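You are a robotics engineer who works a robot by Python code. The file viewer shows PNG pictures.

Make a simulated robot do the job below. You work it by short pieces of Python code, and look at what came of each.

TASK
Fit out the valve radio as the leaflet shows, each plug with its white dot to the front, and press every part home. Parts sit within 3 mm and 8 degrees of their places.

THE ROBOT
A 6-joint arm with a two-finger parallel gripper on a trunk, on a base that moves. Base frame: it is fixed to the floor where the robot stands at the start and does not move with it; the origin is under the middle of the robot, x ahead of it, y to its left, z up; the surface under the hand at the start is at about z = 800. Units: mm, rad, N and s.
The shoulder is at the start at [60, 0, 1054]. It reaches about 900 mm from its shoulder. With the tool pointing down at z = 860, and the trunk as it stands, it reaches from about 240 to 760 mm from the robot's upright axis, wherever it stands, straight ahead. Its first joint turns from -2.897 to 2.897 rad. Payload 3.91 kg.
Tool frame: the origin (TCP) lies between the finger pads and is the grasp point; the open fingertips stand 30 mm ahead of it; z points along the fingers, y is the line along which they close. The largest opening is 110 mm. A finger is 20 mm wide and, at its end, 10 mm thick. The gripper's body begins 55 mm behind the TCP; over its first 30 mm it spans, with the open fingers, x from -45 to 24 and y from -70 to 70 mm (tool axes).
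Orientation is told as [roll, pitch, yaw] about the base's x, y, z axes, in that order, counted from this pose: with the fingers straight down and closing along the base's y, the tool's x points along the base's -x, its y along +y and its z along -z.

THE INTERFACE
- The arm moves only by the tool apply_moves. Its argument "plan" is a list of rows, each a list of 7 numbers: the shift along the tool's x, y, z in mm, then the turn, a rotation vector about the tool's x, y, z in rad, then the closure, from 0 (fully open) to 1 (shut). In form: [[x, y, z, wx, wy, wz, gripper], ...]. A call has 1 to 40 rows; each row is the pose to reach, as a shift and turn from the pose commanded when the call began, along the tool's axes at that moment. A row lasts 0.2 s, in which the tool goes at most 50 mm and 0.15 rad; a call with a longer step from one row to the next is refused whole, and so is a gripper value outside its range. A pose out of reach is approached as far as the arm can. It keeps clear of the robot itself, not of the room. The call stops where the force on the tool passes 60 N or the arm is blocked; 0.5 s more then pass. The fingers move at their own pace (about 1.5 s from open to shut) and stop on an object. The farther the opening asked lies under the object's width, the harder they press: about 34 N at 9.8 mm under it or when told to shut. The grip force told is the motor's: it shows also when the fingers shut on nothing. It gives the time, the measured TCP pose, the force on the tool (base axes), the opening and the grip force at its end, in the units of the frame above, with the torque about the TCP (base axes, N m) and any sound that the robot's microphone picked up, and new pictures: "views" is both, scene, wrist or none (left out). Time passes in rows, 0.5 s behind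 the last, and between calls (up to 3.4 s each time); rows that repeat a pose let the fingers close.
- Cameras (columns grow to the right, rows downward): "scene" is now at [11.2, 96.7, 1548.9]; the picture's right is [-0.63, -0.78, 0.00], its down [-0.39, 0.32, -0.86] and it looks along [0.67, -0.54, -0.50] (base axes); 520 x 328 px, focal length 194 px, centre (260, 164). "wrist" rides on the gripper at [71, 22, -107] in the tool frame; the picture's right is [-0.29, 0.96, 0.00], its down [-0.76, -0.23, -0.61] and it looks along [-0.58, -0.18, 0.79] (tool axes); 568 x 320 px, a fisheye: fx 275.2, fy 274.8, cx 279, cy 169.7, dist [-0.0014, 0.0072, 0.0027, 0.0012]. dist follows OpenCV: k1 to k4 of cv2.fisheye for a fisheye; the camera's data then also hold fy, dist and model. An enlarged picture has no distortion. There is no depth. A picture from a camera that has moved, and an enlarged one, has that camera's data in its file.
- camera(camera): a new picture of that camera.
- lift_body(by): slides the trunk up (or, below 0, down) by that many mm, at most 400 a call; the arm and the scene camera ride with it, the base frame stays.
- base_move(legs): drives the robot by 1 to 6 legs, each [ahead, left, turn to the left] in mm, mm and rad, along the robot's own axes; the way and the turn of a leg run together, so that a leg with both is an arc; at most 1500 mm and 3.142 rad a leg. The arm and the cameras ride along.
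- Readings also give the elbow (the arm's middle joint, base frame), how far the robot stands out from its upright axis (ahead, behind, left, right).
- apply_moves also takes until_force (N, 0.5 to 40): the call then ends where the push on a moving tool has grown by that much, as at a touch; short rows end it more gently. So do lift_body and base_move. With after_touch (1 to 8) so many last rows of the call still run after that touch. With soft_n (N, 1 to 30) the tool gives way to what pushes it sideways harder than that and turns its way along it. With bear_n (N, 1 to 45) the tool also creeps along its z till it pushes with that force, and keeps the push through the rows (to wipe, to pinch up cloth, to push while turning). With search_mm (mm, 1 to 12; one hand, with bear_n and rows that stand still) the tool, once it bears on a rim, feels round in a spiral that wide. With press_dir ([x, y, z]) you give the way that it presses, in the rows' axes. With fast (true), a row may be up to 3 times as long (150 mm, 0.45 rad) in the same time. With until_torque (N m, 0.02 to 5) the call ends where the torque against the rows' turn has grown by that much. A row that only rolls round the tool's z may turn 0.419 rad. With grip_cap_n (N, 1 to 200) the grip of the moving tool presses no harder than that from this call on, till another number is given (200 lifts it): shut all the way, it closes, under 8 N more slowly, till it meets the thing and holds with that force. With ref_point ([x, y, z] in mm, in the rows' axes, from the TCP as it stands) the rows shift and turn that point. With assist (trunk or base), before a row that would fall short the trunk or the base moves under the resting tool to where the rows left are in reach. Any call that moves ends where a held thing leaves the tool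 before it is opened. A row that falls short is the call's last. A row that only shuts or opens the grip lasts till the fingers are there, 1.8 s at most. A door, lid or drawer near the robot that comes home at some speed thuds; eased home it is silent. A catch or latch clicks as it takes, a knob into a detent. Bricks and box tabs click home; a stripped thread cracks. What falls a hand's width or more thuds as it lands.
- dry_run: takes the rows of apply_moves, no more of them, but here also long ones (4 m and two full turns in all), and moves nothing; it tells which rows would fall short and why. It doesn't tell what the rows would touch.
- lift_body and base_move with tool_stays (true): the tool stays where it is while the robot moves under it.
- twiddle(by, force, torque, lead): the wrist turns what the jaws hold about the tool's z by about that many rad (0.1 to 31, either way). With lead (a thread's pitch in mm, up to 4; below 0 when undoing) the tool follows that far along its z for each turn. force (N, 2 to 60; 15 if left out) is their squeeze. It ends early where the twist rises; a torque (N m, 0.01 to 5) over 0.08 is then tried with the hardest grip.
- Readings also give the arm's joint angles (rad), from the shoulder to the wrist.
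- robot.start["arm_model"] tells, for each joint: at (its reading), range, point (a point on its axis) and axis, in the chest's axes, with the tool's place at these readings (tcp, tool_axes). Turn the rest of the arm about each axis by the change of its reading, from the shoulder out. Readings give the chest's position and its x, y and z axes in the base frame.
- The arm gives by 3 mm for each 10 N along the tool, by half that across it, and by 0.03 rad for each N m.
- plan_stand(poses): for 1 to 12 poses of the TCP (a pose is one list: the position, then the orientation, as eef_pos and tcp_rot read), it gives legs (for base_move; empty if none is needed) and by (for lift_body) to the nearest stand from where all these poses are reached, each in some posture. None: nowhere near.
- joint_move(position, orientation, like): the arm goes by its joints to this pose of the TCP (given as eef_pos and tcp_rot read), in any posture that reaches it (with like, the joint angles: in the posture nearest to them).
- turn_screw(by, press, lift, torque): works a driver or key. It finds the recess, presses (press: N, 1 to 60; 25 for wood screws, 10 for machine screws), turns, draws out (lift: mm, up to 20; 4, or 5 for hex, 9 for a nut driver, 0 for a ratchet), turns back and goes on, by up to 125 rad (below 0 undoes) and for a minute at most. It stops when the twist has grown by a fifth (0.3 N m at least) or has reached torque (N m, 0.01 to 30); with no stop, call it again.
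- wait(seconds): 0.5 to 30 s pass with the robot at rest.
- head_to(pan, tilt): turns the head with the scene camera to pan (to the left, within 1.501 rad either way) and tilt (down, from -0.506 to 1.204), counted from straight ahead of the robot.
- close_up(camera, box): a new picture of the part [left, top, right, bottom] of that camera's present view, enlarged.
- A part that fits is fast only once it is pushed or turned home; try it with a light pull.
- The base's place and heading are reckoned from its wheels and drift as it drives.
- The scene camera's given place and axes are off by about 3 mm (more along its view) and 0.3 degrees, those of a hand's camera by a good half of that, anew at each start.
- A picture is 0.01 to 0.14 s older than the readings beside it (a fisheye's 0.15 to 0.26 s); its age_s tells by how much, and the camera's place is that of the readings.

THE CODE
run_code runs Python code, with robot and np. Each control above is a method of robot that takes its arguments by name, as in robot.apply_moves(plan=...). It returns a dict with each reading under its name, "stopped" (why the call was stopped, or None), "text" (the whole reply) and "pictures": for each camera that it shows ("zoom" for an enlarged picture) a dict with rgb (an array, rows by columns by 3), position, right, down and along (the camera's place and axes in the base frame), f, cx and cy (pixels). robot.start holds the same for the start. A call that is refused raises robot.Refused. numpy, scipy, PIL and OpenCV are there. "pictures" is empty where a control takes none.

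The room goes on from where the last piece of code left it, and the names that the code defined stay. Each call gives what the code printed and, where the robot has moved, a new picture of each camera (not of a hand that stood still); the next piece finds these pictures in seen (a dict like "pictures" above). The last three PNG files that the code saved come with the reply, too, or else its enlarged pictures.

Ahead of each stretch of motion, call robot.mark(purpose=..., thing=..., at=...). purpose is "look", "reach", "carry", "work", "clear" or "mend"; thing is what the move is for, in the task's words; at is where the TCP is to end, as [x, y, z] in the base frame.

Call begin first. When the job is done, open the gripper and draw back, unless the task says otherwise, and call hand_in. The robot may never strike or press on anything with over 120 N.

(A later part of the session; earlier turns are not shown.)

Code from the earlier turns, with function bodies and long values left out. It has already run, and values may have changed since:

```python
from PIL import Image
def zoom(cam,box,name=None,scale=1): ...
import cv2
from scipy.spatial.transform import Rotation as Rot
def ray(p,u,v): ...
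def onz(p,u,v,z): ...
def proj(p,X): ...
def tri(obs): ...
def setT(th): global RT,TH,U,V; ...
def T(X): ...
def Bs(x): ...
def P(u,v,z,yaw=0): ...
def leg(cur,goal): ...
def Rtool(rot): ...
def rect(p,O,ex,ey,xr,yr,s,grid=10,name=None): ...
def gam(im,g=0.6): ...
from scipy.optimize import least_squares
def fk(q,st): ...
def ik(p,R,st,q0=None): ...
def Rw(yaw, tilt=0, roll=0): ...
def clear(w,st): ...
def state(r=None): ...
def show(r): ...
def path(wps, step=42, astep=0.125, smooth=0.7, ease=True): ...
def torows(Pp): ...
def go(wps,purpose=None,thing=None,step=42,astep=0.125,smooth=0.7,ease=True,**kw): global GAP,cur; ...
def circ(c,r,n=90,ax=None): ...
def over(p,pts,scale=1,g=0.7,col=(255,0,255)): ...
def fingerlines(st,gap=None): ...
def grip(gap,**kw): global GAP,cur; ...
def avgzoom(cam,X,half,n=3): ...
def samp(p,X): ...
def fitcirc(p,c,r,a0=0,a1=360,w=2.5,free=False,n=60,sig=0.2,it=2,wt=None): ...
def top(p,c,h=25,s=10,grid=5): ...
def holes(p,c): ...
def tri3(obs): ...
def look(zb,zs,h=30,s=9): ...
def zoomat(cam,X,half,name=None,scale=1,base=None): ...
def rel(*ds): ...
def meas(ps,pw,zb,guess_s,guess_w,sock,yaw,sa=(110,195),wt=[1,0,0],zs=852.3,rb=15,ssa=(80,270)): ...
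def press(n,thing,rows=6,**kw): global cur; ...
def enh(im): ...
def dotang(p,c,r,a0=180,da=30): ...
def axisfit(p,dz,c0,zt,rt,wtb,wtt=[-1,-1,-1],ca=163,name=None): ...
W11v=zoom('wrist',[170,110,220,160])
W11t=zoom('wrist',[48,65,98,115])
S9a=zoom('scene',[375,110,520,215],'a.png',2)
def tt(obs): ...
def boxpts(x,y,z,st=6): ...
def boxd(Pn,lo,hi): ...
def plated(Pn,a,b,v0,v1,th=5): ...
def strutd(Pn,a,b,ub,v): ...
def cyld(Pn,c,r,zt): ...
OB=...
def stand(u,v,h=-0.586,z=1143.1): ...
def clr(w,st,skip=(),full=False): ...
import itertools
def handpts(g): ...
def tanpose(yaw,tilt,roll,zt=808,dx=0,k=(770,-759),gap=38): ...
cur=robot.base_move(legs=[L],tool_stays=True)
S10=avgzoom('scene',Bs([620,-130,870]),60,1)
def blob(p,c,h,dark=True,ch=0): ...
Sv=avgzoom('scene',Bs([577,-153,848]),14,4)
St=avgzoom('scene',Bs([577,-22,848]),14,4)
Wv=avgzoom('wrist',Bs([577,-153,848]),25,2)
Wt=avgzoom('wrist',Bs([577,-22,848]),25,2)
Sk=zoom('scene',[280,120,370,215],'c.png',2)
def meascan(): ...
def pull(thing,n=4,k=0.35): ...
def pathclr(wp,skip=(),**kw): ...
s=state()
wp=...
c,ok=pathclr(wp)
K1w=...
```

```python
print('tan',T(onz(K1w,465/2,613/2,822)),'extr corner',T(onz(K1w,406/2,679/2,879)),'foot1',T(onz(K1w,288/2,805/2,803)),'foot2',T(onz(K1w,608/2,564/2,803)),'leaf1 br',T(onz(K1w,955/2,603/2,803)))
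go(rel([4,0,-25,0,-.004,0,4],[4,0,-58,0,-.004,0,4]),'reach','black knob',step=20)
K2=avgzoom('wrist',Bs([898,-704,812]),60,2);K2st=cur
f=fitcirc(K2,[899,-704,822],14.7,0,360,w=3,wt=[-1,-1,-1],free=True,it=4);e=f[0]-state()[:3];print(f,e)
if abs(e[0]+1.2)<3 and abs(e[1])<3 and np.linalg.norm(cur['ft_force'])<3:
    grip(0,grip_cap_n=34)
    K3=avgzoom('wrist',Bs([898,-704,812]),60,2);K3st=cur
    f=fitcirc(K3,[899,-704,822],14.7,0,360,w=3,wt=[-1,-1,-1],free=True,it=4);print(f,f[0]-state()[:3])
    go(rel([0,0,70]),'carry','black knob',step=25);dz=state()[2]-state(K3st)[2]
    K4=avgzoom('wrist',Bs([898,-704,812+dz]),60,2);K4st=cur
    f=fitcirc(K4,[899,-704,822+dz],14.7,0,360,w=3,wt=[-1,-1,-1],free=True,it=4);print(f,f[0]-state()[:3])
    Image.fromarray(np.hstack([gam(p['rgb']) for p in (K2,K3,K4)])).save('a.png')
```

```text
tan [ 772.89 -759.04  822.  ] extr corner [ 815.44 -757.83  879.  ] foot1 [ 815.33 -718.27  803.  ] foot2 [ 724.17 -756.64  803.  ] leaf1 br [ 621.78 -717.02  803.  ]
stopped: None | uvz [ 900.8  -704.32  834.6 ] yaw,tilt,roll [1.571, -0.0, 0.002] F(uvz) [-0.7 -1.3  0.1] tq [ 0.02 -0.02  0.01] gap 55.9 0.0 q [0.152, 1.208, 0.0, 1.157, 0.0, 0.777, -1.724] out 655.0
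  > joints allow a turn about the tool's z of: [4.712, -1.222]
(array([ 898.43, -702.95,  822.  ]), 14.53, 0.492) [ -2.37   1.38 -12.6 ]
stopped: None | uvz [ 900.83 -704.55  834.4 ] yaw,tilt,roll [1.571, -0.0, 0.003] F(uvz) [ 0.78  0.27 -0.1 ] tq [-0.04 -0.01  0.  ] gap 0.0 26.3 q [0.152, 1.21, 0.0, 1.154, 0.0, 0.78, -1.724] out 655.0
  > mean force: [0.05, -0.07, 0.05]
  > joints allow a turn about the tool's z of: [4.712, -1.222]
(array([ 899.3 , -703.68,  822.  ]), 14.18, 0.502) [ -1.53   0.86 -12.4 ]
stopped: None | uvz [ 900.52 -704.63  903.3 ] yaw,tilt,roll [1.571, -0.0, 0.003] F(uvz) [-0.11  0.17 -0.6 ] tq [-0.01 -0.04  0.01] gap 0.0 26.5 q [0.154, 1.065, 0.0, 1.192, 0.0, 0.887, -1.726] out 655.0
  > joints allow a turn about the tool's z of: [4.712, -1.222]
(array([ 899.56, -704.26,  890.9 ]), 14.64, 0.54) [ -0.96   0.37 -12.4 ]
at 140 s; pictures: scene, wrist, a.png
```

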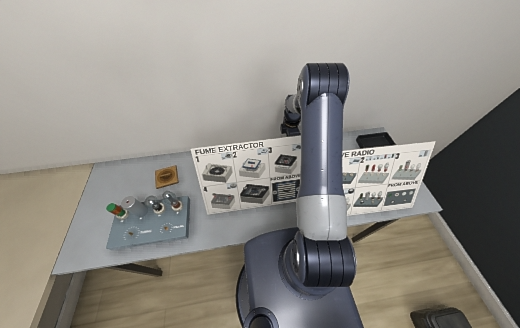

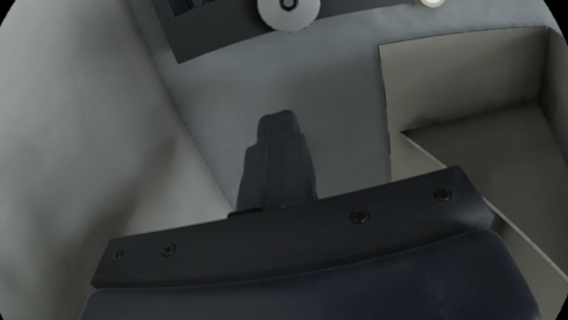

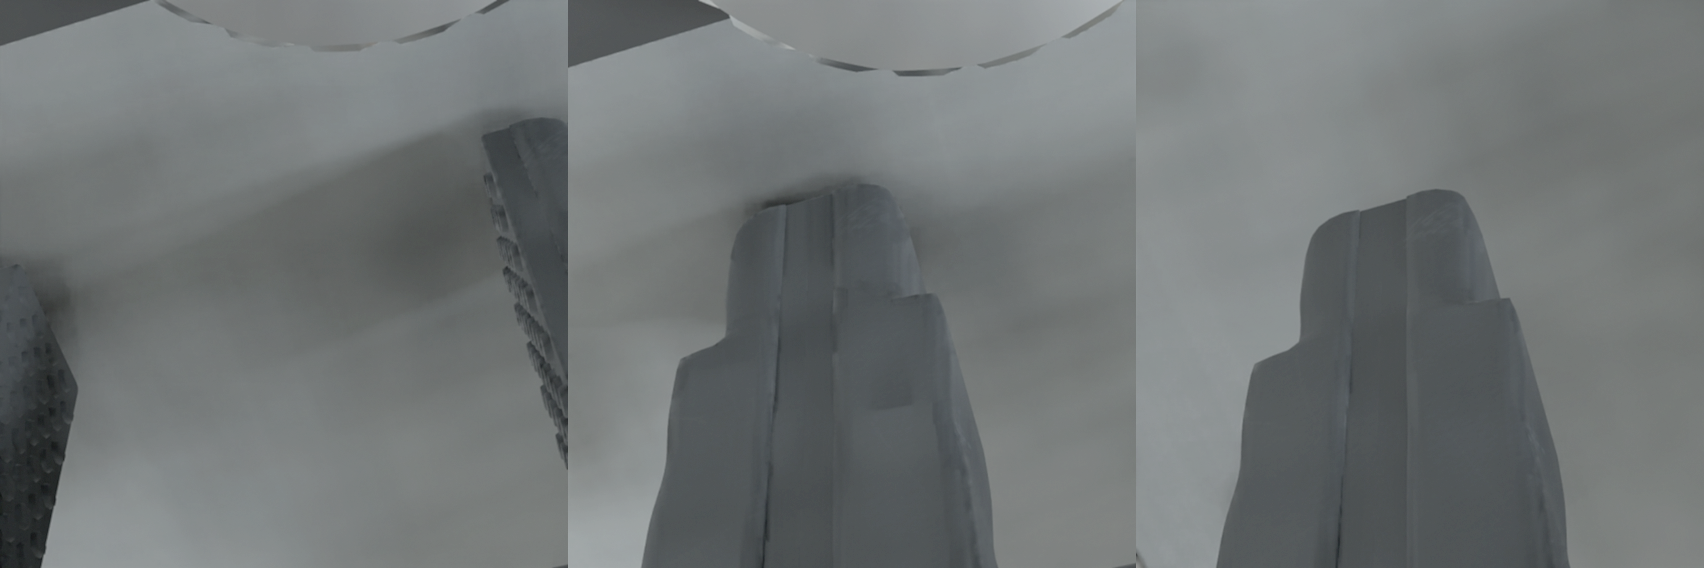

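```python
print(K2st['text'])
Q1=zoom('wrist',[330,90,450,200]);Q2=zoom('wrist',[60,0,300,240]);Q3=zoom('wrist',[400,100,568,320]);Q4=zoom('wrist',[330,0,568,200])
Image.fromarray(np.vstack([np.hstack([gam(p['rgb']) for p in (Q1,Q2)]),np.hstack([gam(p['rgb']) for p in (Q3,Q4)])])).save('a.png')
zoom('scene',[40,130,260,285],'b.png',2.5)
zoom('scene',[230,110,460,328],'c.png',2.5)
```

```text
time_s: 137.5
eef_pos: [367.5, -1082.8, 834.6]
tcp_rot: [0.002, 0.0, 0.991]
ft_force: [-1.3, -0.7, 0.1]
torque: [0.01, -0.03, 0.01]
finger_gap: 55.9
gripper_force: 0.0
joint angles: [0.152, 1.208, 0.0, 1.157, 0.0, 0.777, -1.724]
elbow: [207.3, -935.7, 1298.6]
joints allow a turn about the tool's z of: [4.712, -1.222]
trunk travel left (down, up): [-583.0, 7.0]
robot x, y, heading: [-87.5, -686.0, -0.583]
stands out: [655.0, 296.0, 296.0, 296.0]
chest position: [-86.2, -685.3, 1143.2]
chest axes: [[0.8356, -0.5493, -0.0012], [0.5493, 0.8356, -0.0002], [0.0011, -0.0005, 1.0]]
head pan, tilt: [-0.15, 0.977]
at 140 s; pictures: a.png, b.png, c.png
```

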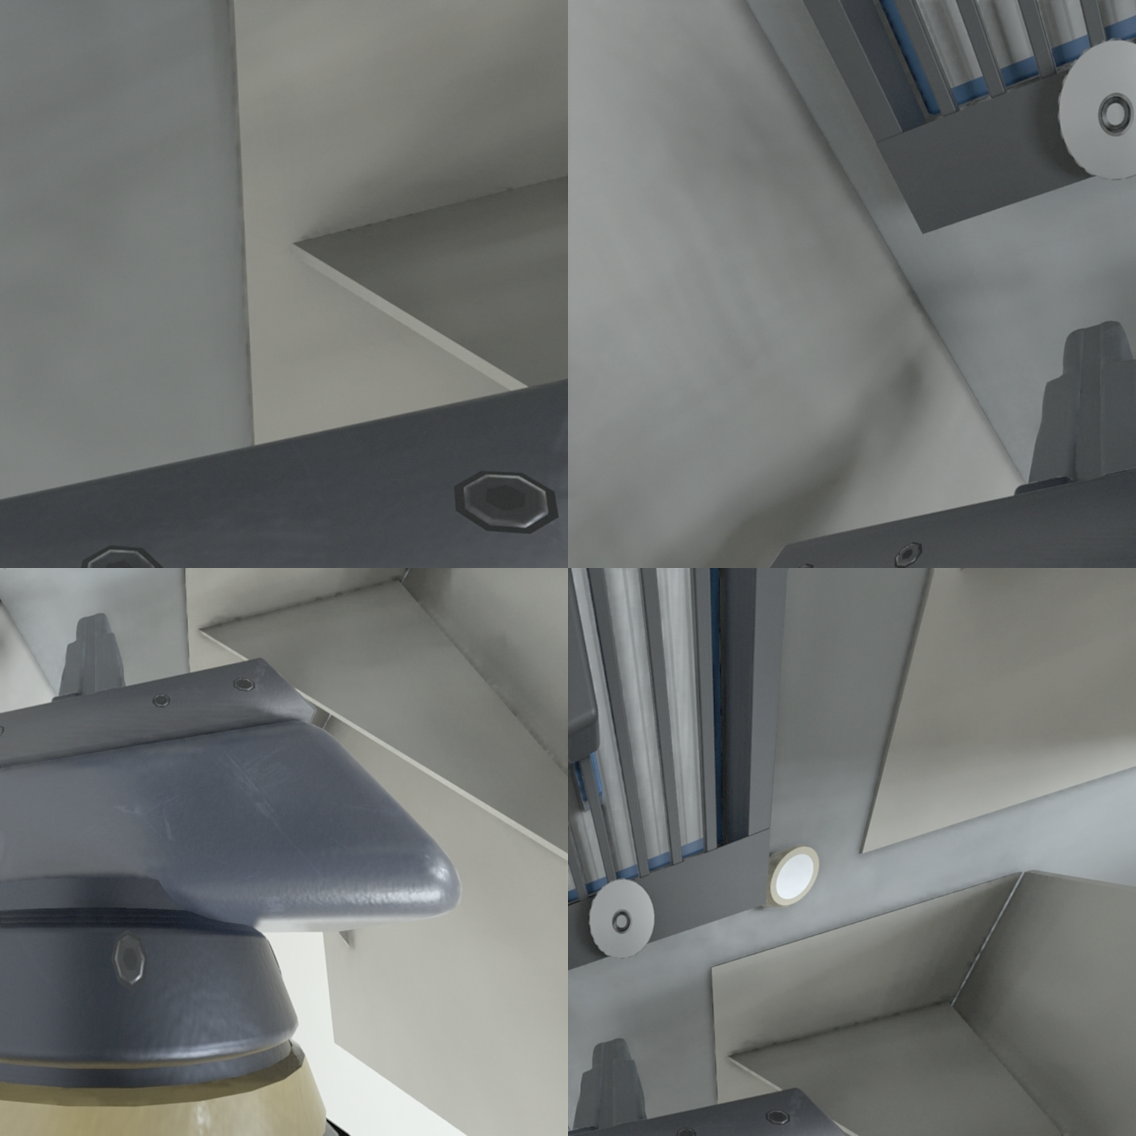

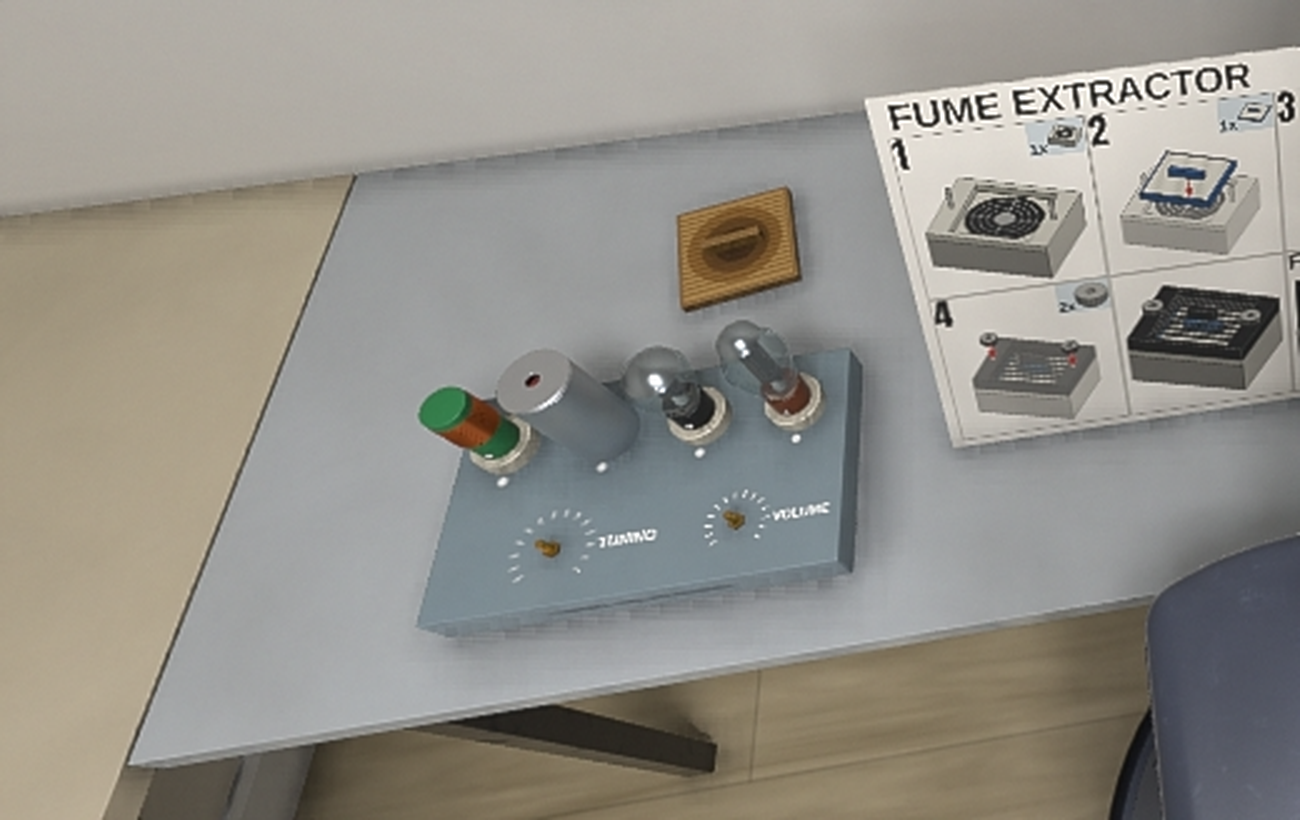

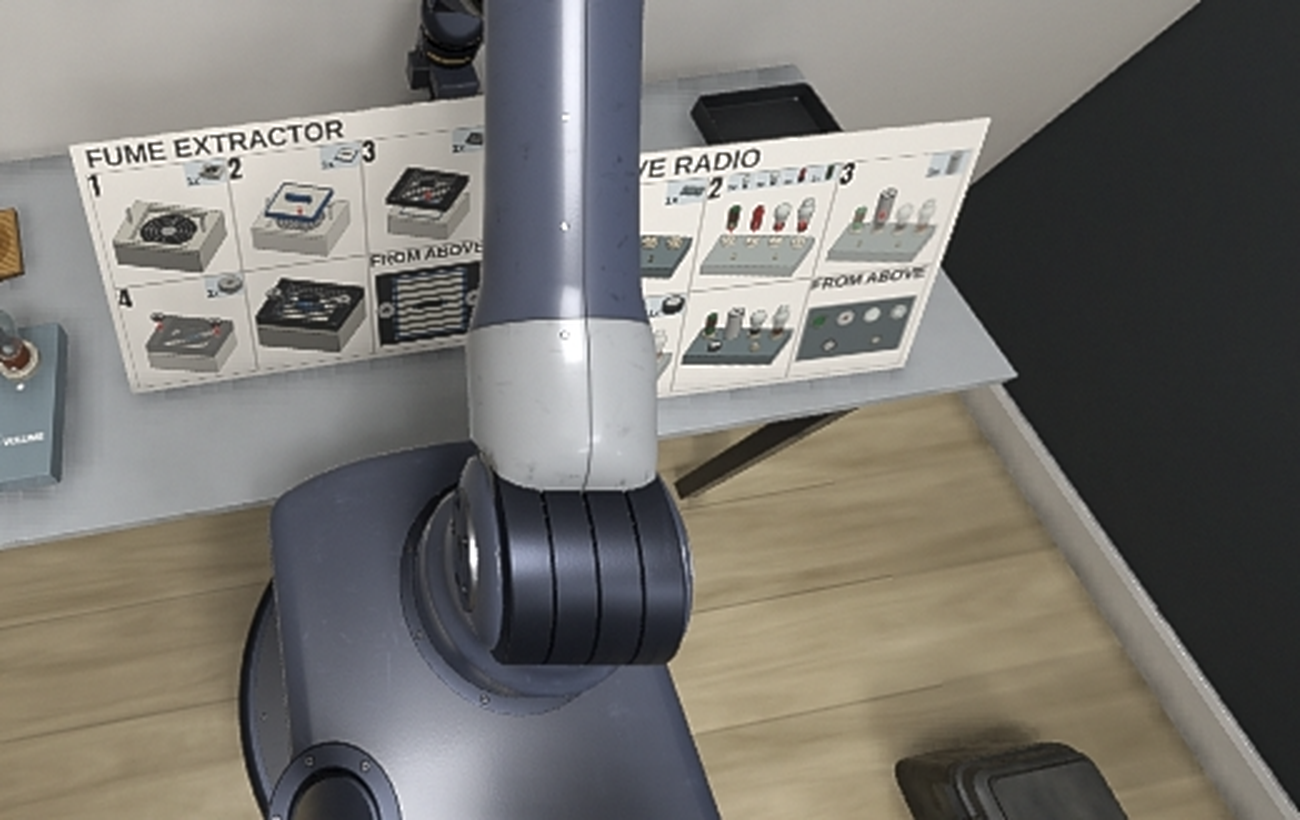

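```python
wp=[[897,-690,945,1.571,0,0,60]]
c,ok=pathclr(wp)
if ok and c>15: go(wp,'mend','black knob')
Q5=zoom('wrist',[150,30,420,240],'a.png',1.5)
```

```text
6 rows; min clearance (28.6, 'body', 'wall') [ 900.13 -703.    907.93    1.57] [28.6, 29.4, 30.3, 31.1, 31.7, 32.0] every row is in reach
stopped: None | uvz [ 897.35 -688.29  945.3 ] yaw,tilt,roll [1.573, -0.003, 0.001] F(uvz) [ 0.06  0.28 -0.2 ] tq [-0.03  0.03 -0.01] gap 59.9 0.2 q [0.126, 0.972, 0.0, 1.223, -0.003, 0.944, -1.695] out 652.0
  > joints allow a turn about the tool's z of: [4.712, -1.222]
at 142 s; pictures: scene, wrist, a.png
```

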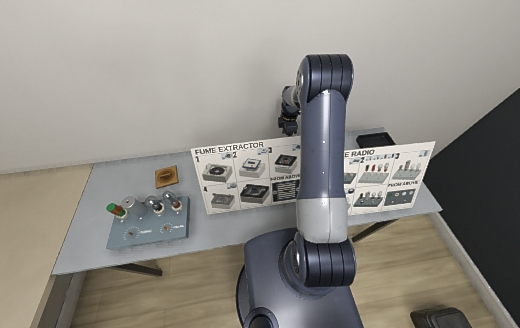

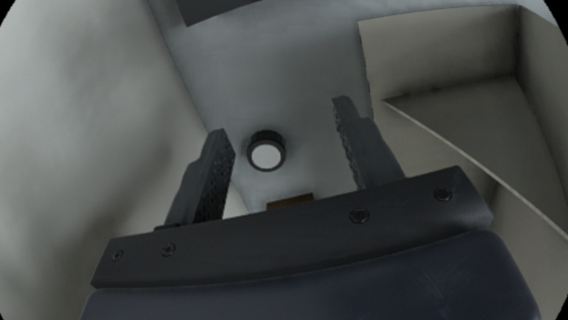

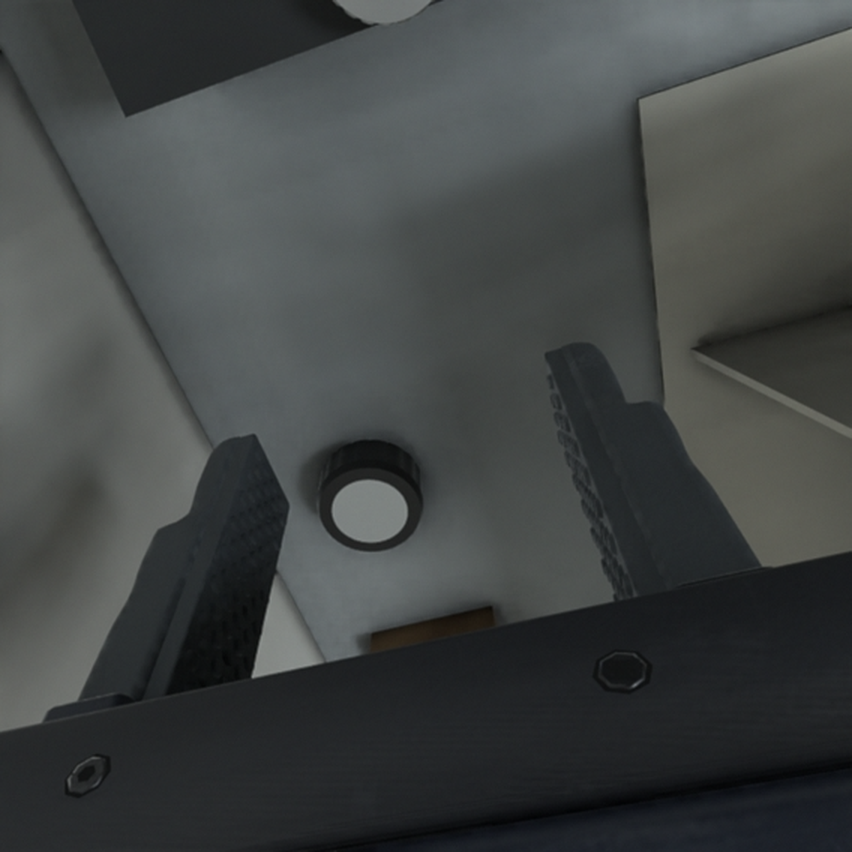

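```python
k=T(onz(Q5,369/1.5,510/1.5,822));K5=avgzoom('wrist',Bs(k),30,2)
f=fitcirc(K5,k,14.7,0,360,w=3,wt=[-1,-1,-1],free=True,it=4);print(f);k=f[0]
print('wall',T(onz(Q5,200/1.5,420/1.5,800)),T(onz(Q5,320/1.5,650/1.5,800)),'rack',T(onz(Q5,372/1.5,634/1.5,800)),T(onz(Q5,493/1.5,606/1.5,800)),'strut',T(onz(Q5,692/1.5,350/1.5,803)))
OB['rack']=lambda P:boxd(P,[900,-533,790],[962,-262,817])
OB['leaf1']=lambda P:plated(P,(622,800),(774,1068),-720,-299);OB['st1']=lambda P:strutd(P,(622,800),(774,1068),806,-634)
OB['leaf2']=lambda P:plated(P,(532,800),(682,1070),-1178,-754);OB['extr']=lambda P:boxd(P,[815,-912,790],[937,-758,878])
out=[]
for yaw,tilt in itertools.product(np.radians(np.arange(-15,181,15)),np.radians([-10,-5,0,3,6,10])):
    R=Rw(yaw,tilt);p=np.array([k[0],k[1],811])-T(R[:,2])*23
    out.append((clr([*p,yaw,tilt,0,56],cur),round(np.degrees(yaw)),round(np.degrees(tilt))))
out.sort(reverse=True);[print(o) for o in out[:14]];print([o for o in out if o[1]==90])
```

```text
(array([ 934.69, -611.66,  822.  ]), 14.78, 0.002)
wall [ 989.99 -658.35  800.  ] [ 990.57 -525.56  800.  ] rack [ 962.26 -528.52  800.  ] [ 901.61 -529.33  800.  ] strut [ 804.85 -633.17  803.  ]
((17.7, 'bump', 'wall'), 0, 6)
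((16.3, 'bump', 'wall'), -15, 10)
((13.7, 'fore', 'st1'), 0, 10)
((13.5, 'bump', 'wall'), 0, 3)
((12.3, 'fore', 'st1'), 15, 10)
((11.7, 'bump', 'wall'), 30, 10)
((10.7, 'bump', 'wall'), 15, 6)
((10.7, 'bump', 'wall'), -15, 6)
((9.3, 'bump', 'wall'), 0, 0)
((6.6, 'bump', 'wall'), 30, 6)
((6.6, 'bump', 'wall'), 15, 3)
((6.6, 'bump', 'wall'), -15, 3)
((4.7, 'body', 'wall'), 135, -10)
((4.7, 'body', 'wall'), 45, 10)
[((-5.7, 'body', 'wall'), 90, 10), ((-5.7, 'body', 'wall'), 90, 6), ((-5.7, 'body', 'wall'), 90, 3), ((-5.7, 'body', 'wall'), 90, 0), ((-5.7, 'body', 'wall'), 90, -5), ((-5.7, 'body', 'wall'), 90, -10)]
at 142 s; pictures: 457_zoom.png, 458_zoom.png
```

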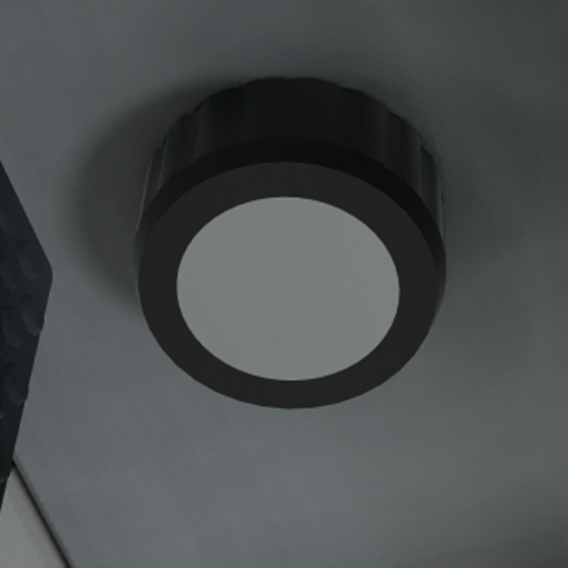

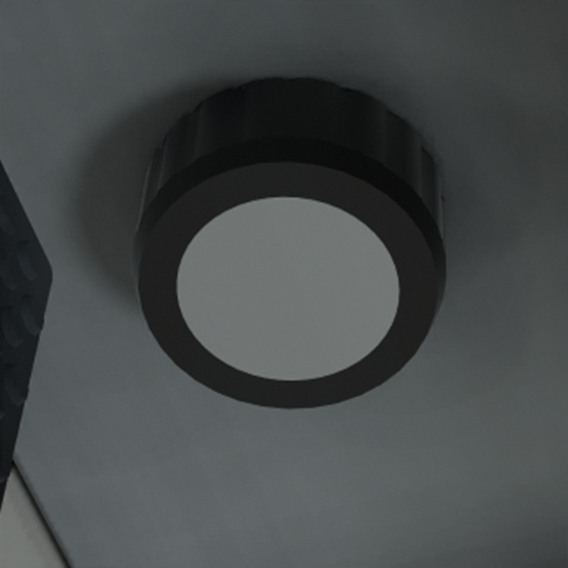

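```python
wp=[[893,-660,935,0.9,0.02,0,58],[907,-630,920,0.3,.05,0,58],[927,-613,900,0,.09,0,58],[932,-613,875,0,.09,0,58]]
c,ok=pathclr(wp,step=30)
if ok and c>13:
    go(wp,'mend','black knob',step=30)
    K1=avgzoom('wrist',Bs([934,-612,812]),50,2);K1st=cur
    f=fitcirc(K1,k,14.7,0,360,w=5,wt=[-1,-1,-1],free=True,it=4);print(f,f[0]-state()[:3])
    Image.fromarray(over(K1,[circ(Bs(f[0]),f[1],40),circ(Bs([*f[0][:2],800.5]),21,40)],1.5)).save('a.png')
```

```text
15 rows; min clearance (16.6, 'cam', 'st1') [ 905.2  -634.44  921.96    0.39] [30.6, 29.5, 29.3, 30.2, 26.8, 22.3, 21.1, 21.9, 19.4, 16.6, 20.1, 25.2, 22.1, 18.7, 17.1] every row is in reach
stopped: None | uvz [ 931.18 -613.65  874.7 ] yaw,tilt,roll [0.005, 0.092, 0.001] F(uvz) [ 0.38 -0.59  0.1 ] tq [-0.01  0.03  0.  ] gap 57.1 0.1 q [-0.012, 1.133, 0.0, 1.159, 0.003, 0.757, 0.005] out 669.0
  > joints allow a turn about the tool's z of: [2.967, -2.967]
(array([ 935.58, -610.95,  822.  ]), 14.6, 0.002) [  4.4   2.7 -52.7]
at 145 s; pictures: scene, wrist, a.png
```

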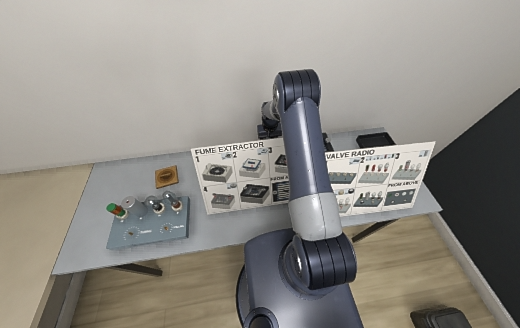

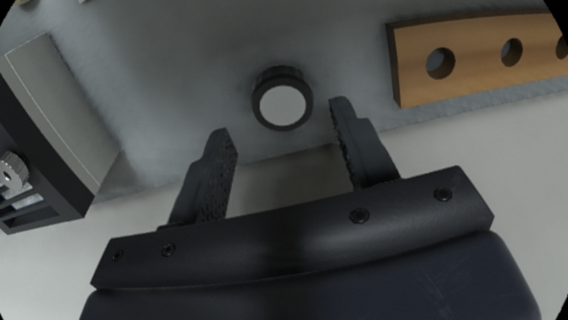

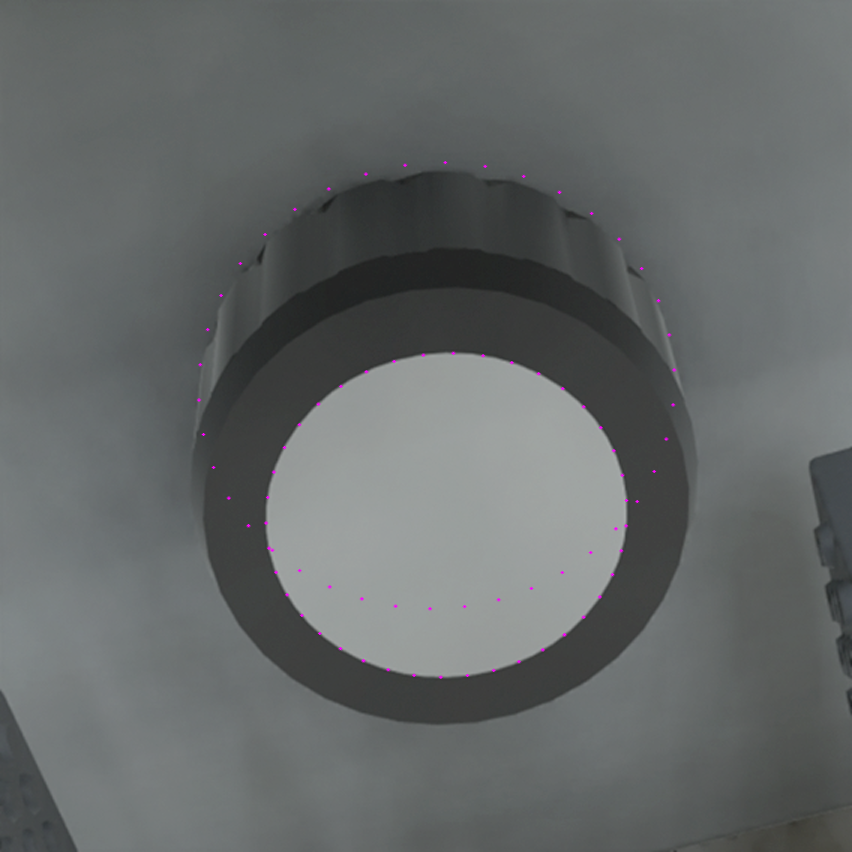

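```python
go(rel([1.8,1.0,-15],[1.8,1.0,-40]),'reach','black knob',step=20)
def knobtop(c,r,half=60):
    p=avgzoom('wrist',Bs(np.array(c)-[0,0,10]),half,2);f=fitcirc(p,c,r,0,360,w=3,wt=[-1,-1,-1],free=True,it=4);e=f[0]-state()[:3];print(f,e);return p,f,e
K2,f,e=knobtop([935.5,-611,822],14.7);K2st=cur;ims=[K2]
if f[2]<0.1 and abs(e[0]-2.4)<3 and abs(e[1]-1.2)<3 and np.linalg.norm(cur['ft_force'])<3:
    grip(0,grip_cap_n=34)
    K3,f,e=knobtop(f[0],14.7);K3st=cur;ims.append(K3)
    if cur['finger_gap']>30:
        go(rel([-8,0,60]),'carry','black knob',step=25)
        K4,f,e=knobtop(state()[:3]+e,14.7);K4st=cur;ims.append(K4);KE=e
Image.fromarray(np.hstack([gam(p['rgb']) for p in ims])).save('a.png')
```

```text
stopped: None | uvz [ 933.77 -612.31  835.1 ] yaw,tilt,roll [0.005, 0.092, 0.003] F(uvz) [-0.16  0.25 -0.2 ] tq [0.   0.   0.02] gap 57.1 0.1 q [-0.014, 1.22, 0.0, 1.121, 0.003, 0.707, 0.005] out 672.0
  > joints allow a turn about the tool's z of: [2.967, -2.967]
(array([ 936.66, -611.18,  822.  ]), 14.79, 0.003) [  2.9    1.13 -13.1 ]
stopped: None | uvz [ 933.96 -612.78  835.4 ] yaw,tilt,roll [-0.003, 0.088, 0.0] F(uvz) [ 0.22  0.03 -0.1 ] tq [-0.04  0.01  0.  ] gap 40.6 33.4 q [-0.014, 1.222, 0.0, 1.117, 0.0, 0.712, 0.016] out 672.0
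  > mean force: [0.3, -0.03, 0.31]
  > joints allow a turn about the tool's z of: [2.967, -2.967]
(array([ 935.85, -613.5 ,  822.  ]), 14.78, 0.007) [  1.9   -0.72 -13.4 ]
stopped: None | uvz [ 926.46 -613.75  895.6 ] yaw,tilt,roll [-0.002, 0.09, 0.001] F(uvz) [ 0.63 -0.42 -1.2 ] tq [-0.01 -0.01  0.01] gap 40.6 33.5 q [-0.014, 1.082, 0.0, 1.19, 0.0, 0.778, 0.016] out 664.0
  > joints allow a turn about the tool's z of: [2.967, -2.967]
(array([ 927.65, -613.95,  882.2 ]), 14.7, 0.002) [  1.19  -0.2  -13.4 ]
at 149 s; pictures: scene, wrist, a.png
```

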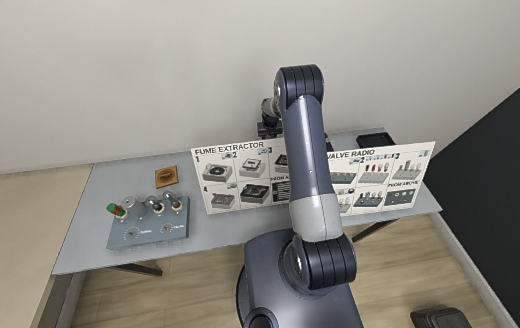

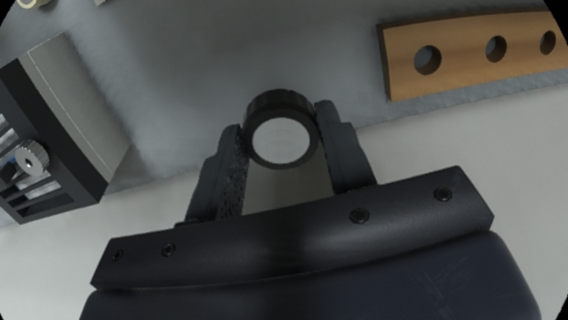

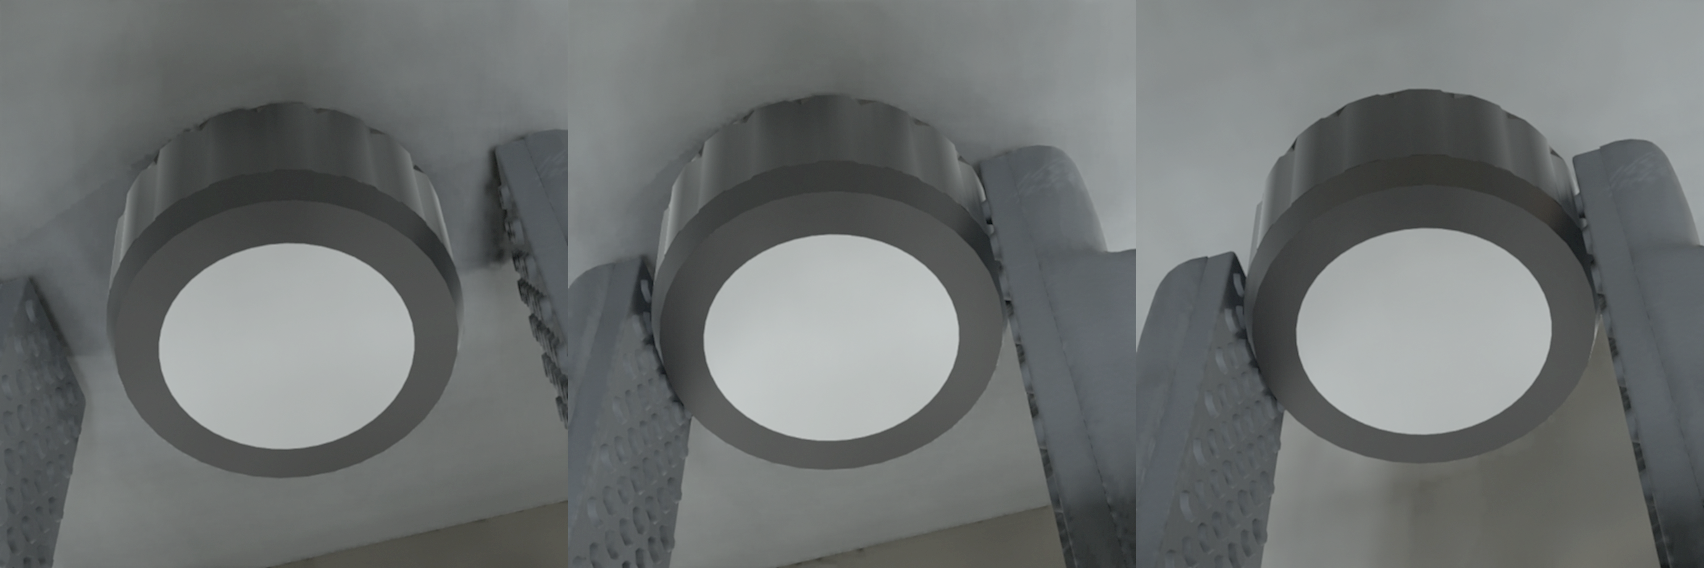

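```python
t_=.089
wp=[[912,-590,1010,0,t_,0,41],[895,-300,1045,0,t_,0,41],[790,-160,1045,0,t_,0,41],[585,-25,1035,0,t_,0,41],[577.8,-17.5,975,0,t_,0,41],[577.8,-17.5,903,0,t_,0,41]]
GAP=41;c,ok=pathclr(wp);GAP=0
def ticks(p,c,r0,r1):
    # centre of the white scale marks on the chassis: where their lines meet
    from scipy.ndimage import label
    g=np.arange(-r1-6,r1+6,0.1);A,Bb=np.meshgrid(g,g);X=np.array(c)+np.stack([A,Bb,0*A],-1);I=samp(p,Bs(X))[...,0].astype(np.float32)
    th=cv2.morphologyEx(I,cv2.MORPH_TOPHAT,np.ones((25,25),np.uint8));L,n=label(th>28);out=[]
    for i in range(1,n+1):
        m=L==i
        if not 200<m.sum()<1300: continue
        q=X[m][:,:2];mu=q.mean(0);w,v=np.linalg.eigh(np.cov(q.T));rr=np.linalg.norm(mu-c[:2])
        if r0-4<rr<r1+4 and 1.25<np.sqrt(w[1])<1.9 and np.sqrt(w[0])<.6 and abs(v[:,1]@(mu-c[:2]))/rr>.95: out.append(mu)
    out=np.array(out);a=np.round(np.arctan2(*(out-c[:2]).T[::-1])/np.radians(22.5))*np.radians(22.5)
    s=least_squares(lambda x:(out-x[:2]-x[2]*np.stack([np.cos(a+x[3]),np.sin(a+x[3])],1)).ravel(),[c[0],c[1],(r0+r1)/2,0],loss='cauchy',f_scale=.1)
    return np.r_[s.x[:2],c[2]],np.round(s.x[2:],3).tolist(),len(out),round(float(np.median(abs(s.fun))),3)
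print(ticks(St,np.array([576.3,-22.7,837]),24,30),ticks(Wt,np.array([576.8,-16.5,837]),24,30),ticks(Sv,np.array([577,-152,837]),17,23),ticks(Wv,np.array([577,-148.5,837]),17,23))
if ok and c>12:
    go([w[:6]+[0] for w in wp],'carry','black knob')
    ps=avgzoom('scene',Bs([576,-22,860]),15,5);pw=zoom('wrist',[205,15,355,180])
    Image.fromarray(gam(ps['rgb'])).resize((1040,656),Image.BICUBIC).save('a.png');Image.fromarray(gam(pw['rgb'])).save('b.png')
```

```text
25 rows; min clearance (25.1, 'bump', 'wall') [ 923.94 -609.61  915.53   -0.  ] [25.1, 25.3, 34.8, 38.4, 40.9, 43.3, 45.7, 48.1, 50.6, 55.1, 67.9, 60.2, 46.5, 61.1, 87.9, 76.8, 62.9, 63.8, 62.2, 63.6, 59.1, 49.3, 50.3, 37.3, 28.8] every row is in reach
(array([576.44, -21.82, 837.  ]), [26.643, -0.015], 14, 1.036) (array([577.  , -15.78, 837.  ]), [27.767, -0.027], 14, 1.438) (array([ 577.74, -153.23,  837.  ]), [18.567, 0.005], 14, 0.472) (array([ 576.37, -148.73,  837.  ]), [20.633, 0.039], 12, 0.651)
stopped: None | uvz [573.54 -18.87 903.2 ] yaw,tilt,roll [-0.002, 0.09, -0.001] F(uvz) [-0.07  2.11 -0.2 ] tq [-0.02 -0.01 -0.04] gap 40.6 33.5 q [-1.26, 1.274, 0.0, 0.735, -0.096, 1.105, 1.302] out 312.0
  > joints allow a turn about the tool's z of: [1.571, -4.189]
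at 155 s; pictures: scene, wrist, a.png, b.png
```

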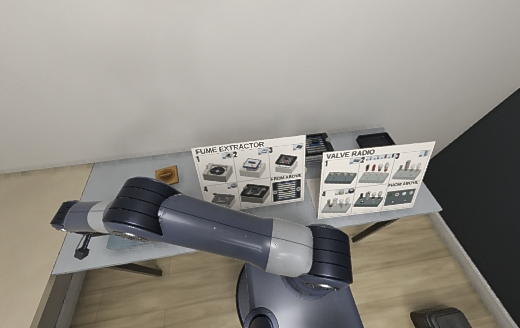

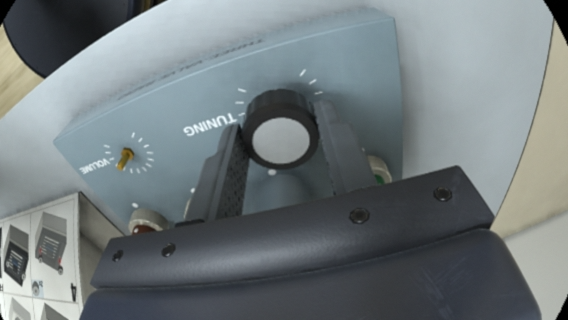

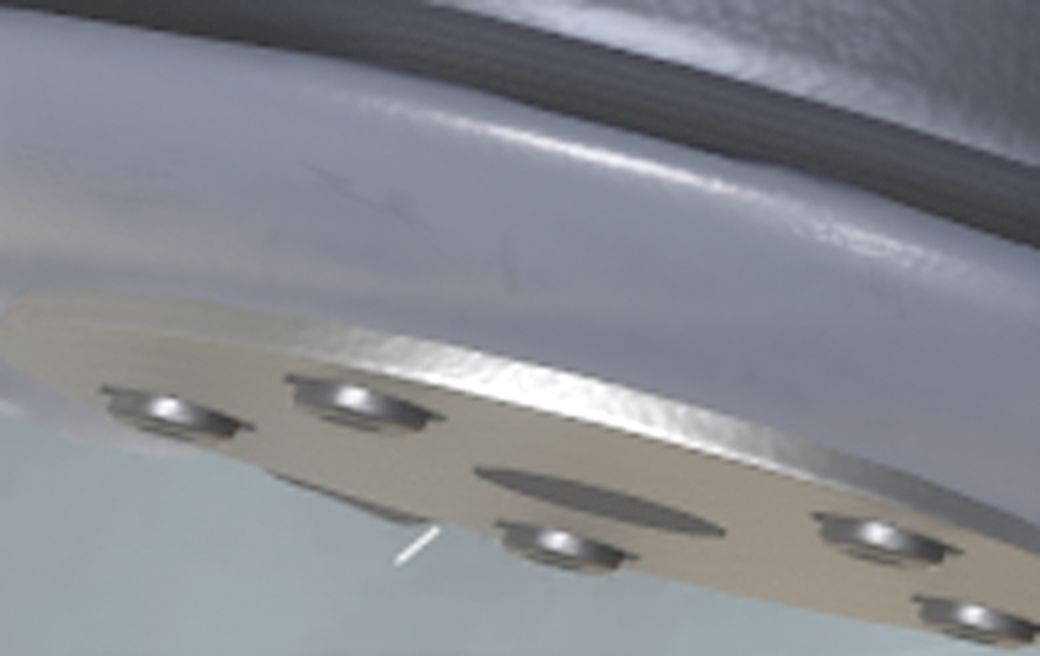

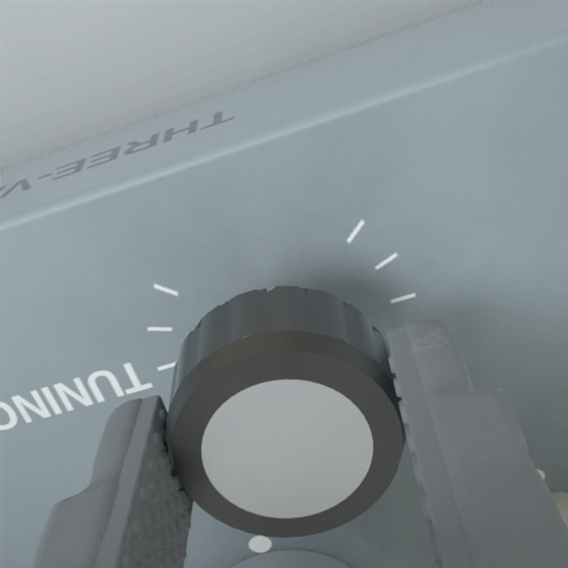

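```python
from scipy.ndimage import label
def tickpts(p,c,r0,r1):
    c=np.array(c,float);g=np.arange(-r1-8,r1+8,0.1);A,Bb=np.meshgrid(g,g);X=c+np.stack([A,Bb,0*A],-1);I=samp(p,Bs(X))[...,0].astype(np.float32)
    th=cv2.morphologyEx(I,cv2.MORPH_TOPHAT,np.ones((25,25),np.uint8));L,n=label(th>28);out=[]
    for i in range(1,n+1):
        m=L==i
        if not 200<m.sum()<1300: continue
        q=X[m][:,:2];mu=q.mean(0);w,v=np.linalg.eigh(np.cov(q.T));rr=np.linalg.norm(mu-c[:2])
        if r0-5<rr<r1+5 and 1.25<np.sqrt(w[1])<1.9 and np.sqrt(w[0])<.6 and abs(v[:,1]@(mu-c[:2]))/rr>.93: out.append(mu)
    return np.array(out)
def cfit(q,c):
    s=least_squares(lambda x:np.linalg.norm(q-x[:2],axis=1)-x[2],[c[0],c[1],22],loss='cauchy',f_scale=.1);return s.x,np.sort(np.degrees(np.arctan2(*(q-s.x[:2]).T[::-1]))).round(1),np.abs(s.fun).max().round(2)
for p,c,a,b in ((St,[576.3,-22.7,837],24,30),(Sv,[577,-152,837],17,23),(Wt,[576.8,-16.5,837],24,30),(Wv,[577,-148.5,837],17,23),(W11t,[578,-21,837],24,30),(W11v,[578,-152,837],17,23)):
    print(cfit(tickpts(p,c,a,b),c))
print([blob(S10,[635,v,837],4,False) for v in (25,-46.5,-118.5,-190.5)])
pv=avgzoom('wrist',Bs([577,-150,840]),36,2)
Image.fromarray(np.hstack([top(pw,[590,-22,837],55,6,10),top(pv,[577,-150,837],55,6,10)])).save('a.png')
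print(tickpts(pw,[577,-19,837],24,30),cfit(tickpts(pv,[577,-150,837],17,23),[577,-150]))
```

```text
(array([577.07, -21.84,  26.37]), array([-129.9, -109.8,  -89.9,  -69.7,  -49.7,  -29.8,   -9.8,   10.1,   30.2,   50.2,   70.2,   90.5,  110.4,  130.2]), np.float64(0.1))
(array([ 577.76, -151.24,   20.42]), array([-129.9, -109.8,  -90. ,  -69.8,  -49.7,  -30. ,  -10.1,    9.9,   30. ,   50.3,   70.4,   90.6,  110.3,  130.3]), np.float64(0.14))
(array([576.35, -15.75,  27.01]), array([-130.1, -110.1,  -90.2,  -69.9,  -49.9,  -30. ,   -9.9,   10. ,   30.1,   50. ,   69.9,   90.2,  110.1,  130. ]), np.float64(0.07))
(array([ 576.41, -148.38,   20.91]), array([-130.1, -110. ,  -90.3,  -70. ,  -49.9,  -30.1,  -10.2,   10. ,   29.9,   50.1,   70.1,   90.3]), np.float64(0.11))
(array([577.17, -18.69,  27.12]), array([-130. , -110. ,  -69.9,  -49.9,  -29.9,   -9.8,   10.1,   30.2,   50.1,   70. ,   90.2,  110.1,  130.1]), np.float64(0.07))
(array([ 577.21, -152.03,   21.03]), array([-129.9, -109.9,  -90.2,  -70. ,  -49.9,  -30.2,  -10.2,    9.9,   29.9,   50. ,   70.1,   90.2,  110. ,  130. ]), np.float64(0.05))
[(array([634.44,  26.1 , 837.  ]), 3.1), (array([634.86, -45.58, 837.  ]), 3.12), (array([ 635.28, -117.32,  837.  ]), 3.11), (array([ 635.67, -189.06,  837.  ]), 3.11)]
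[[583.94 -47.88]
 [574.62 -45.68]
 [566.37 -40.86]
 [566.29   1.31]
 [574.49   6.14]
 [583.87   7.97]] (array([ 584.26, -154.81,   21.3 ]), array([-109.9,  -90.2,   30.1,   50.2,  130.1]), np.float64(0.05))
at 155 s; pictures: a.png
```

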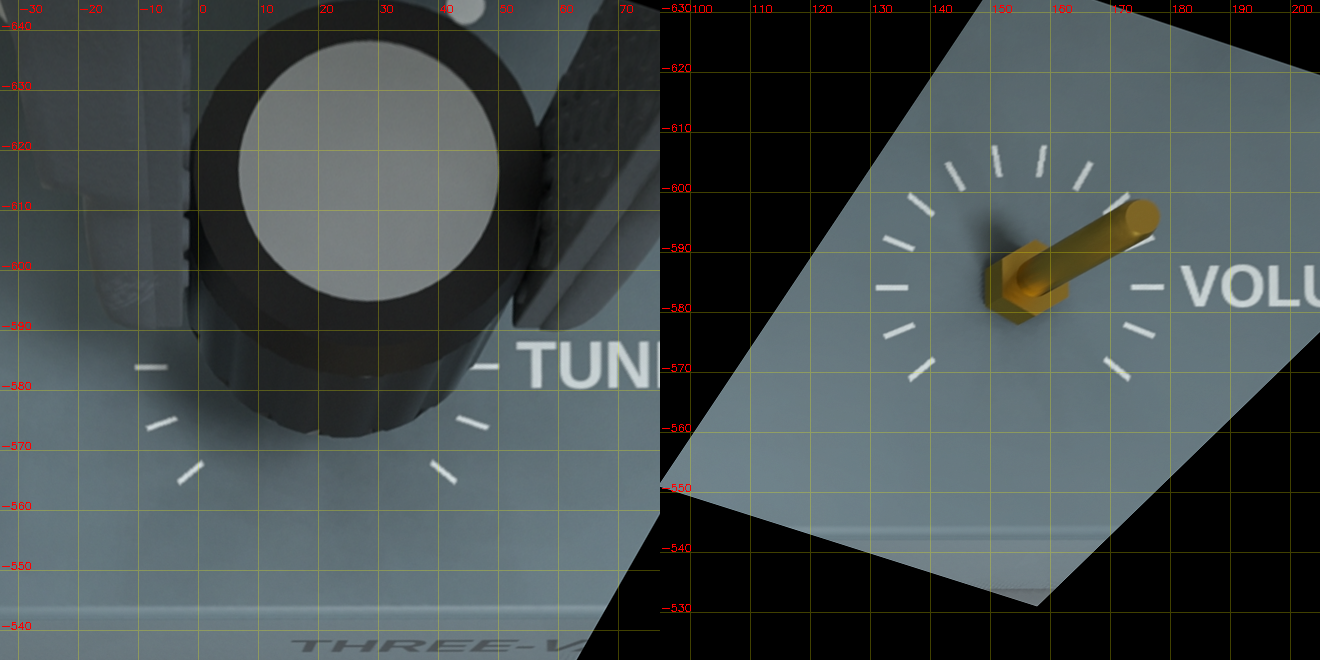

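```python
def radiopose(pt,pv,z=842,ct=(580,-19)):
    obs=[];mod=[]
    for p,dv,r in ((pt,0,26.5),(pv,-130,20.5)):
        c=np.array([ct[0],ct[1]+dv,z],float);q=tickpts(p,c,r-3,r+3)
        s=least_squares(lambda x:np.linalg.norm(q-x,axis=1)-r,c[:2]);c[:2]=s.x;q=tickpts(p,c,r-3,r+3)
        for m in q:
            a=np.radians(np.round((np.degrees(np.arctan2(m[1]-c[1],m[0]-c[0]))-10)/20)*20+10)
            mod.append([r*np.cos(a),dv+r*np.sin(a),0]);obs.append(m)
    mod=np.array(mod);obs=np.array(obs);o=T(pt['position'])
    def f(x):
        X=Rot.from_rotvec(x[3:]).apply(mod)+x[:3];Y=o+(X-o)*((z-o[2])/(X[:,2]-o[2]))[:,None]
        return np.r_[(Y[:,:2]-obs).ravel(),x[3:5]/0.006*0.06]
    s=least_squares(f,[*ct,z,0,0,0],loss='cauchy',f_scale=.1);print(len(obs),'marks',s.x[:3],np.round(s.x[3:],4).tolist(),'res',np.median(abs(s.fun)).round(3))
    return s.x[:3],Rot.from_rotvec(s.x[3:])
def discpos(p,c,r):
    f=fitcirc(p,c,r,0,360,w=3,wt=[-1,-1,-1],free=True,it=4);o=T(p['position']);return o+(f[0]-o)*r/f[1],f
O,Rr=radiopose(pw,pv);kc,f=discpos(pw,state()[:3]+KE,14.7);print(kc,f)
e=Rr.inv().apply(kc-O);print('knob top in radio frame',e)
for p,st in ((K2,K2st),(K3,K3st),(K4,K4st)): print(Rtool(st['tcp_rot']).T@Bs(discpos(p,state(st)[:3]+KE,14.7)[0]-state(st)[:3]))
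```

```text
20 marks [580.64 -18.91 843.29] [-0.0002, -0.0002, 0.002] res 0.026
[577.48 -18.52 891.12] (array([578.43, -18.76, 889.8 ]), 14.87, 0.001)
knob top in radio frame [-3.15  0.38 47.83]
[-1.24  1.2  12.57]
[-0.32 -0.61 12.86]
[ 0.02 -0.21 13.45]
at 155 s; pictures: none, as the robot has not moved
```

```python
def kmeas(which,r):
    pw=zoom('wrist',[195,10,365,185])
    if which=='tun':
        pv=avgzoom('wrist',Bs([580,-149,843]),38,2);O,Rr=radiopose(pw,pv)
    else:
        pt=avgzoom('wrist',Bs([580,-19,843]),48,2);O,Rr=radiopose(pt,pw);O=O+Rr.apply([0,-130,0])
    kc,f=discpos(pw,state()[:3]+KE,r);e=Rr.inv().apply(kc-O);print(f,'knob top over shaft foot',e);Image.fromarray(gam(pw['rgb'])).save('b.png');return e
go(rel([3.15,-.38,-3]),'carry','black knob',step=3)
e=kmeas('tun',14.7)
```

```text
stopped: None | uvz [579.37 -17.56 900.6 ] yaw,tilt,roll [-0.002, 0.09, -0.001] F(uvz) [ 0.38 -0.59 -0.4 ] tq [-0.    0.02  0.  ] gap 40.6 33.8 q [-1.253, 1.285, 0.0, 0.721, -0.096, 1.108, 1.295] out 316.0
  > joints allow a turn about the tool's z of: [1.571, -4.189]
19 marks [580.59 -16.93 841.16] [0.0008, -0.0005, 0.0024] res 0.024
(array([580.82, -17.83, 887.2 ]), 14.65, 0.001) knob top over shaft foot [ 0.53 -0.94 45.65]
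at 156 s; pictures: scene, wrist, b.png
```

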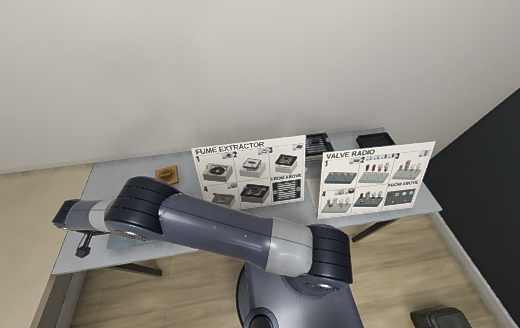

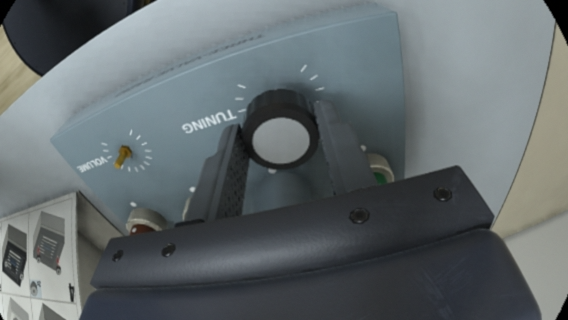

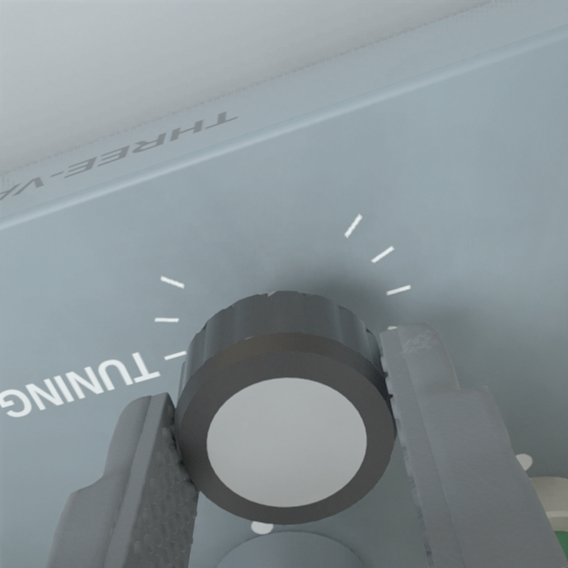

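```python
go(rel([-.4,.8,-1.5],[-.4,.8,-20]),'carry','black knob',step=1.8,until_force=5)
e=kmeas('tun',14.7)
```

```text
stopped: None | uvz [577.87 -18.55 879.8 ] yaw,tilt,roll [-0.002, 0.09, -0.001] F(uvz) [-0.09 -0.78 -0.5 ] tq [-0.    0.02  0.03] gap 40.6 34.3 q [-1.255, 1.321, 0.0, 0.712, -0.098, 1.08, 1.3] out 315.0
  > joints allow a turn about the tool's z of: [1.571, -4.189]
17 marks [580.2  -16.35 842.14] [0.002, -0.002, 0.0013] res 0.029
(array([581.11, -16.48, 866.4 ]), 14.86, 0.003) knob top over shaft foot [ 0.06  0.14 25.5 ]
at 159 s; pictures: scene, wrist, b.png
```

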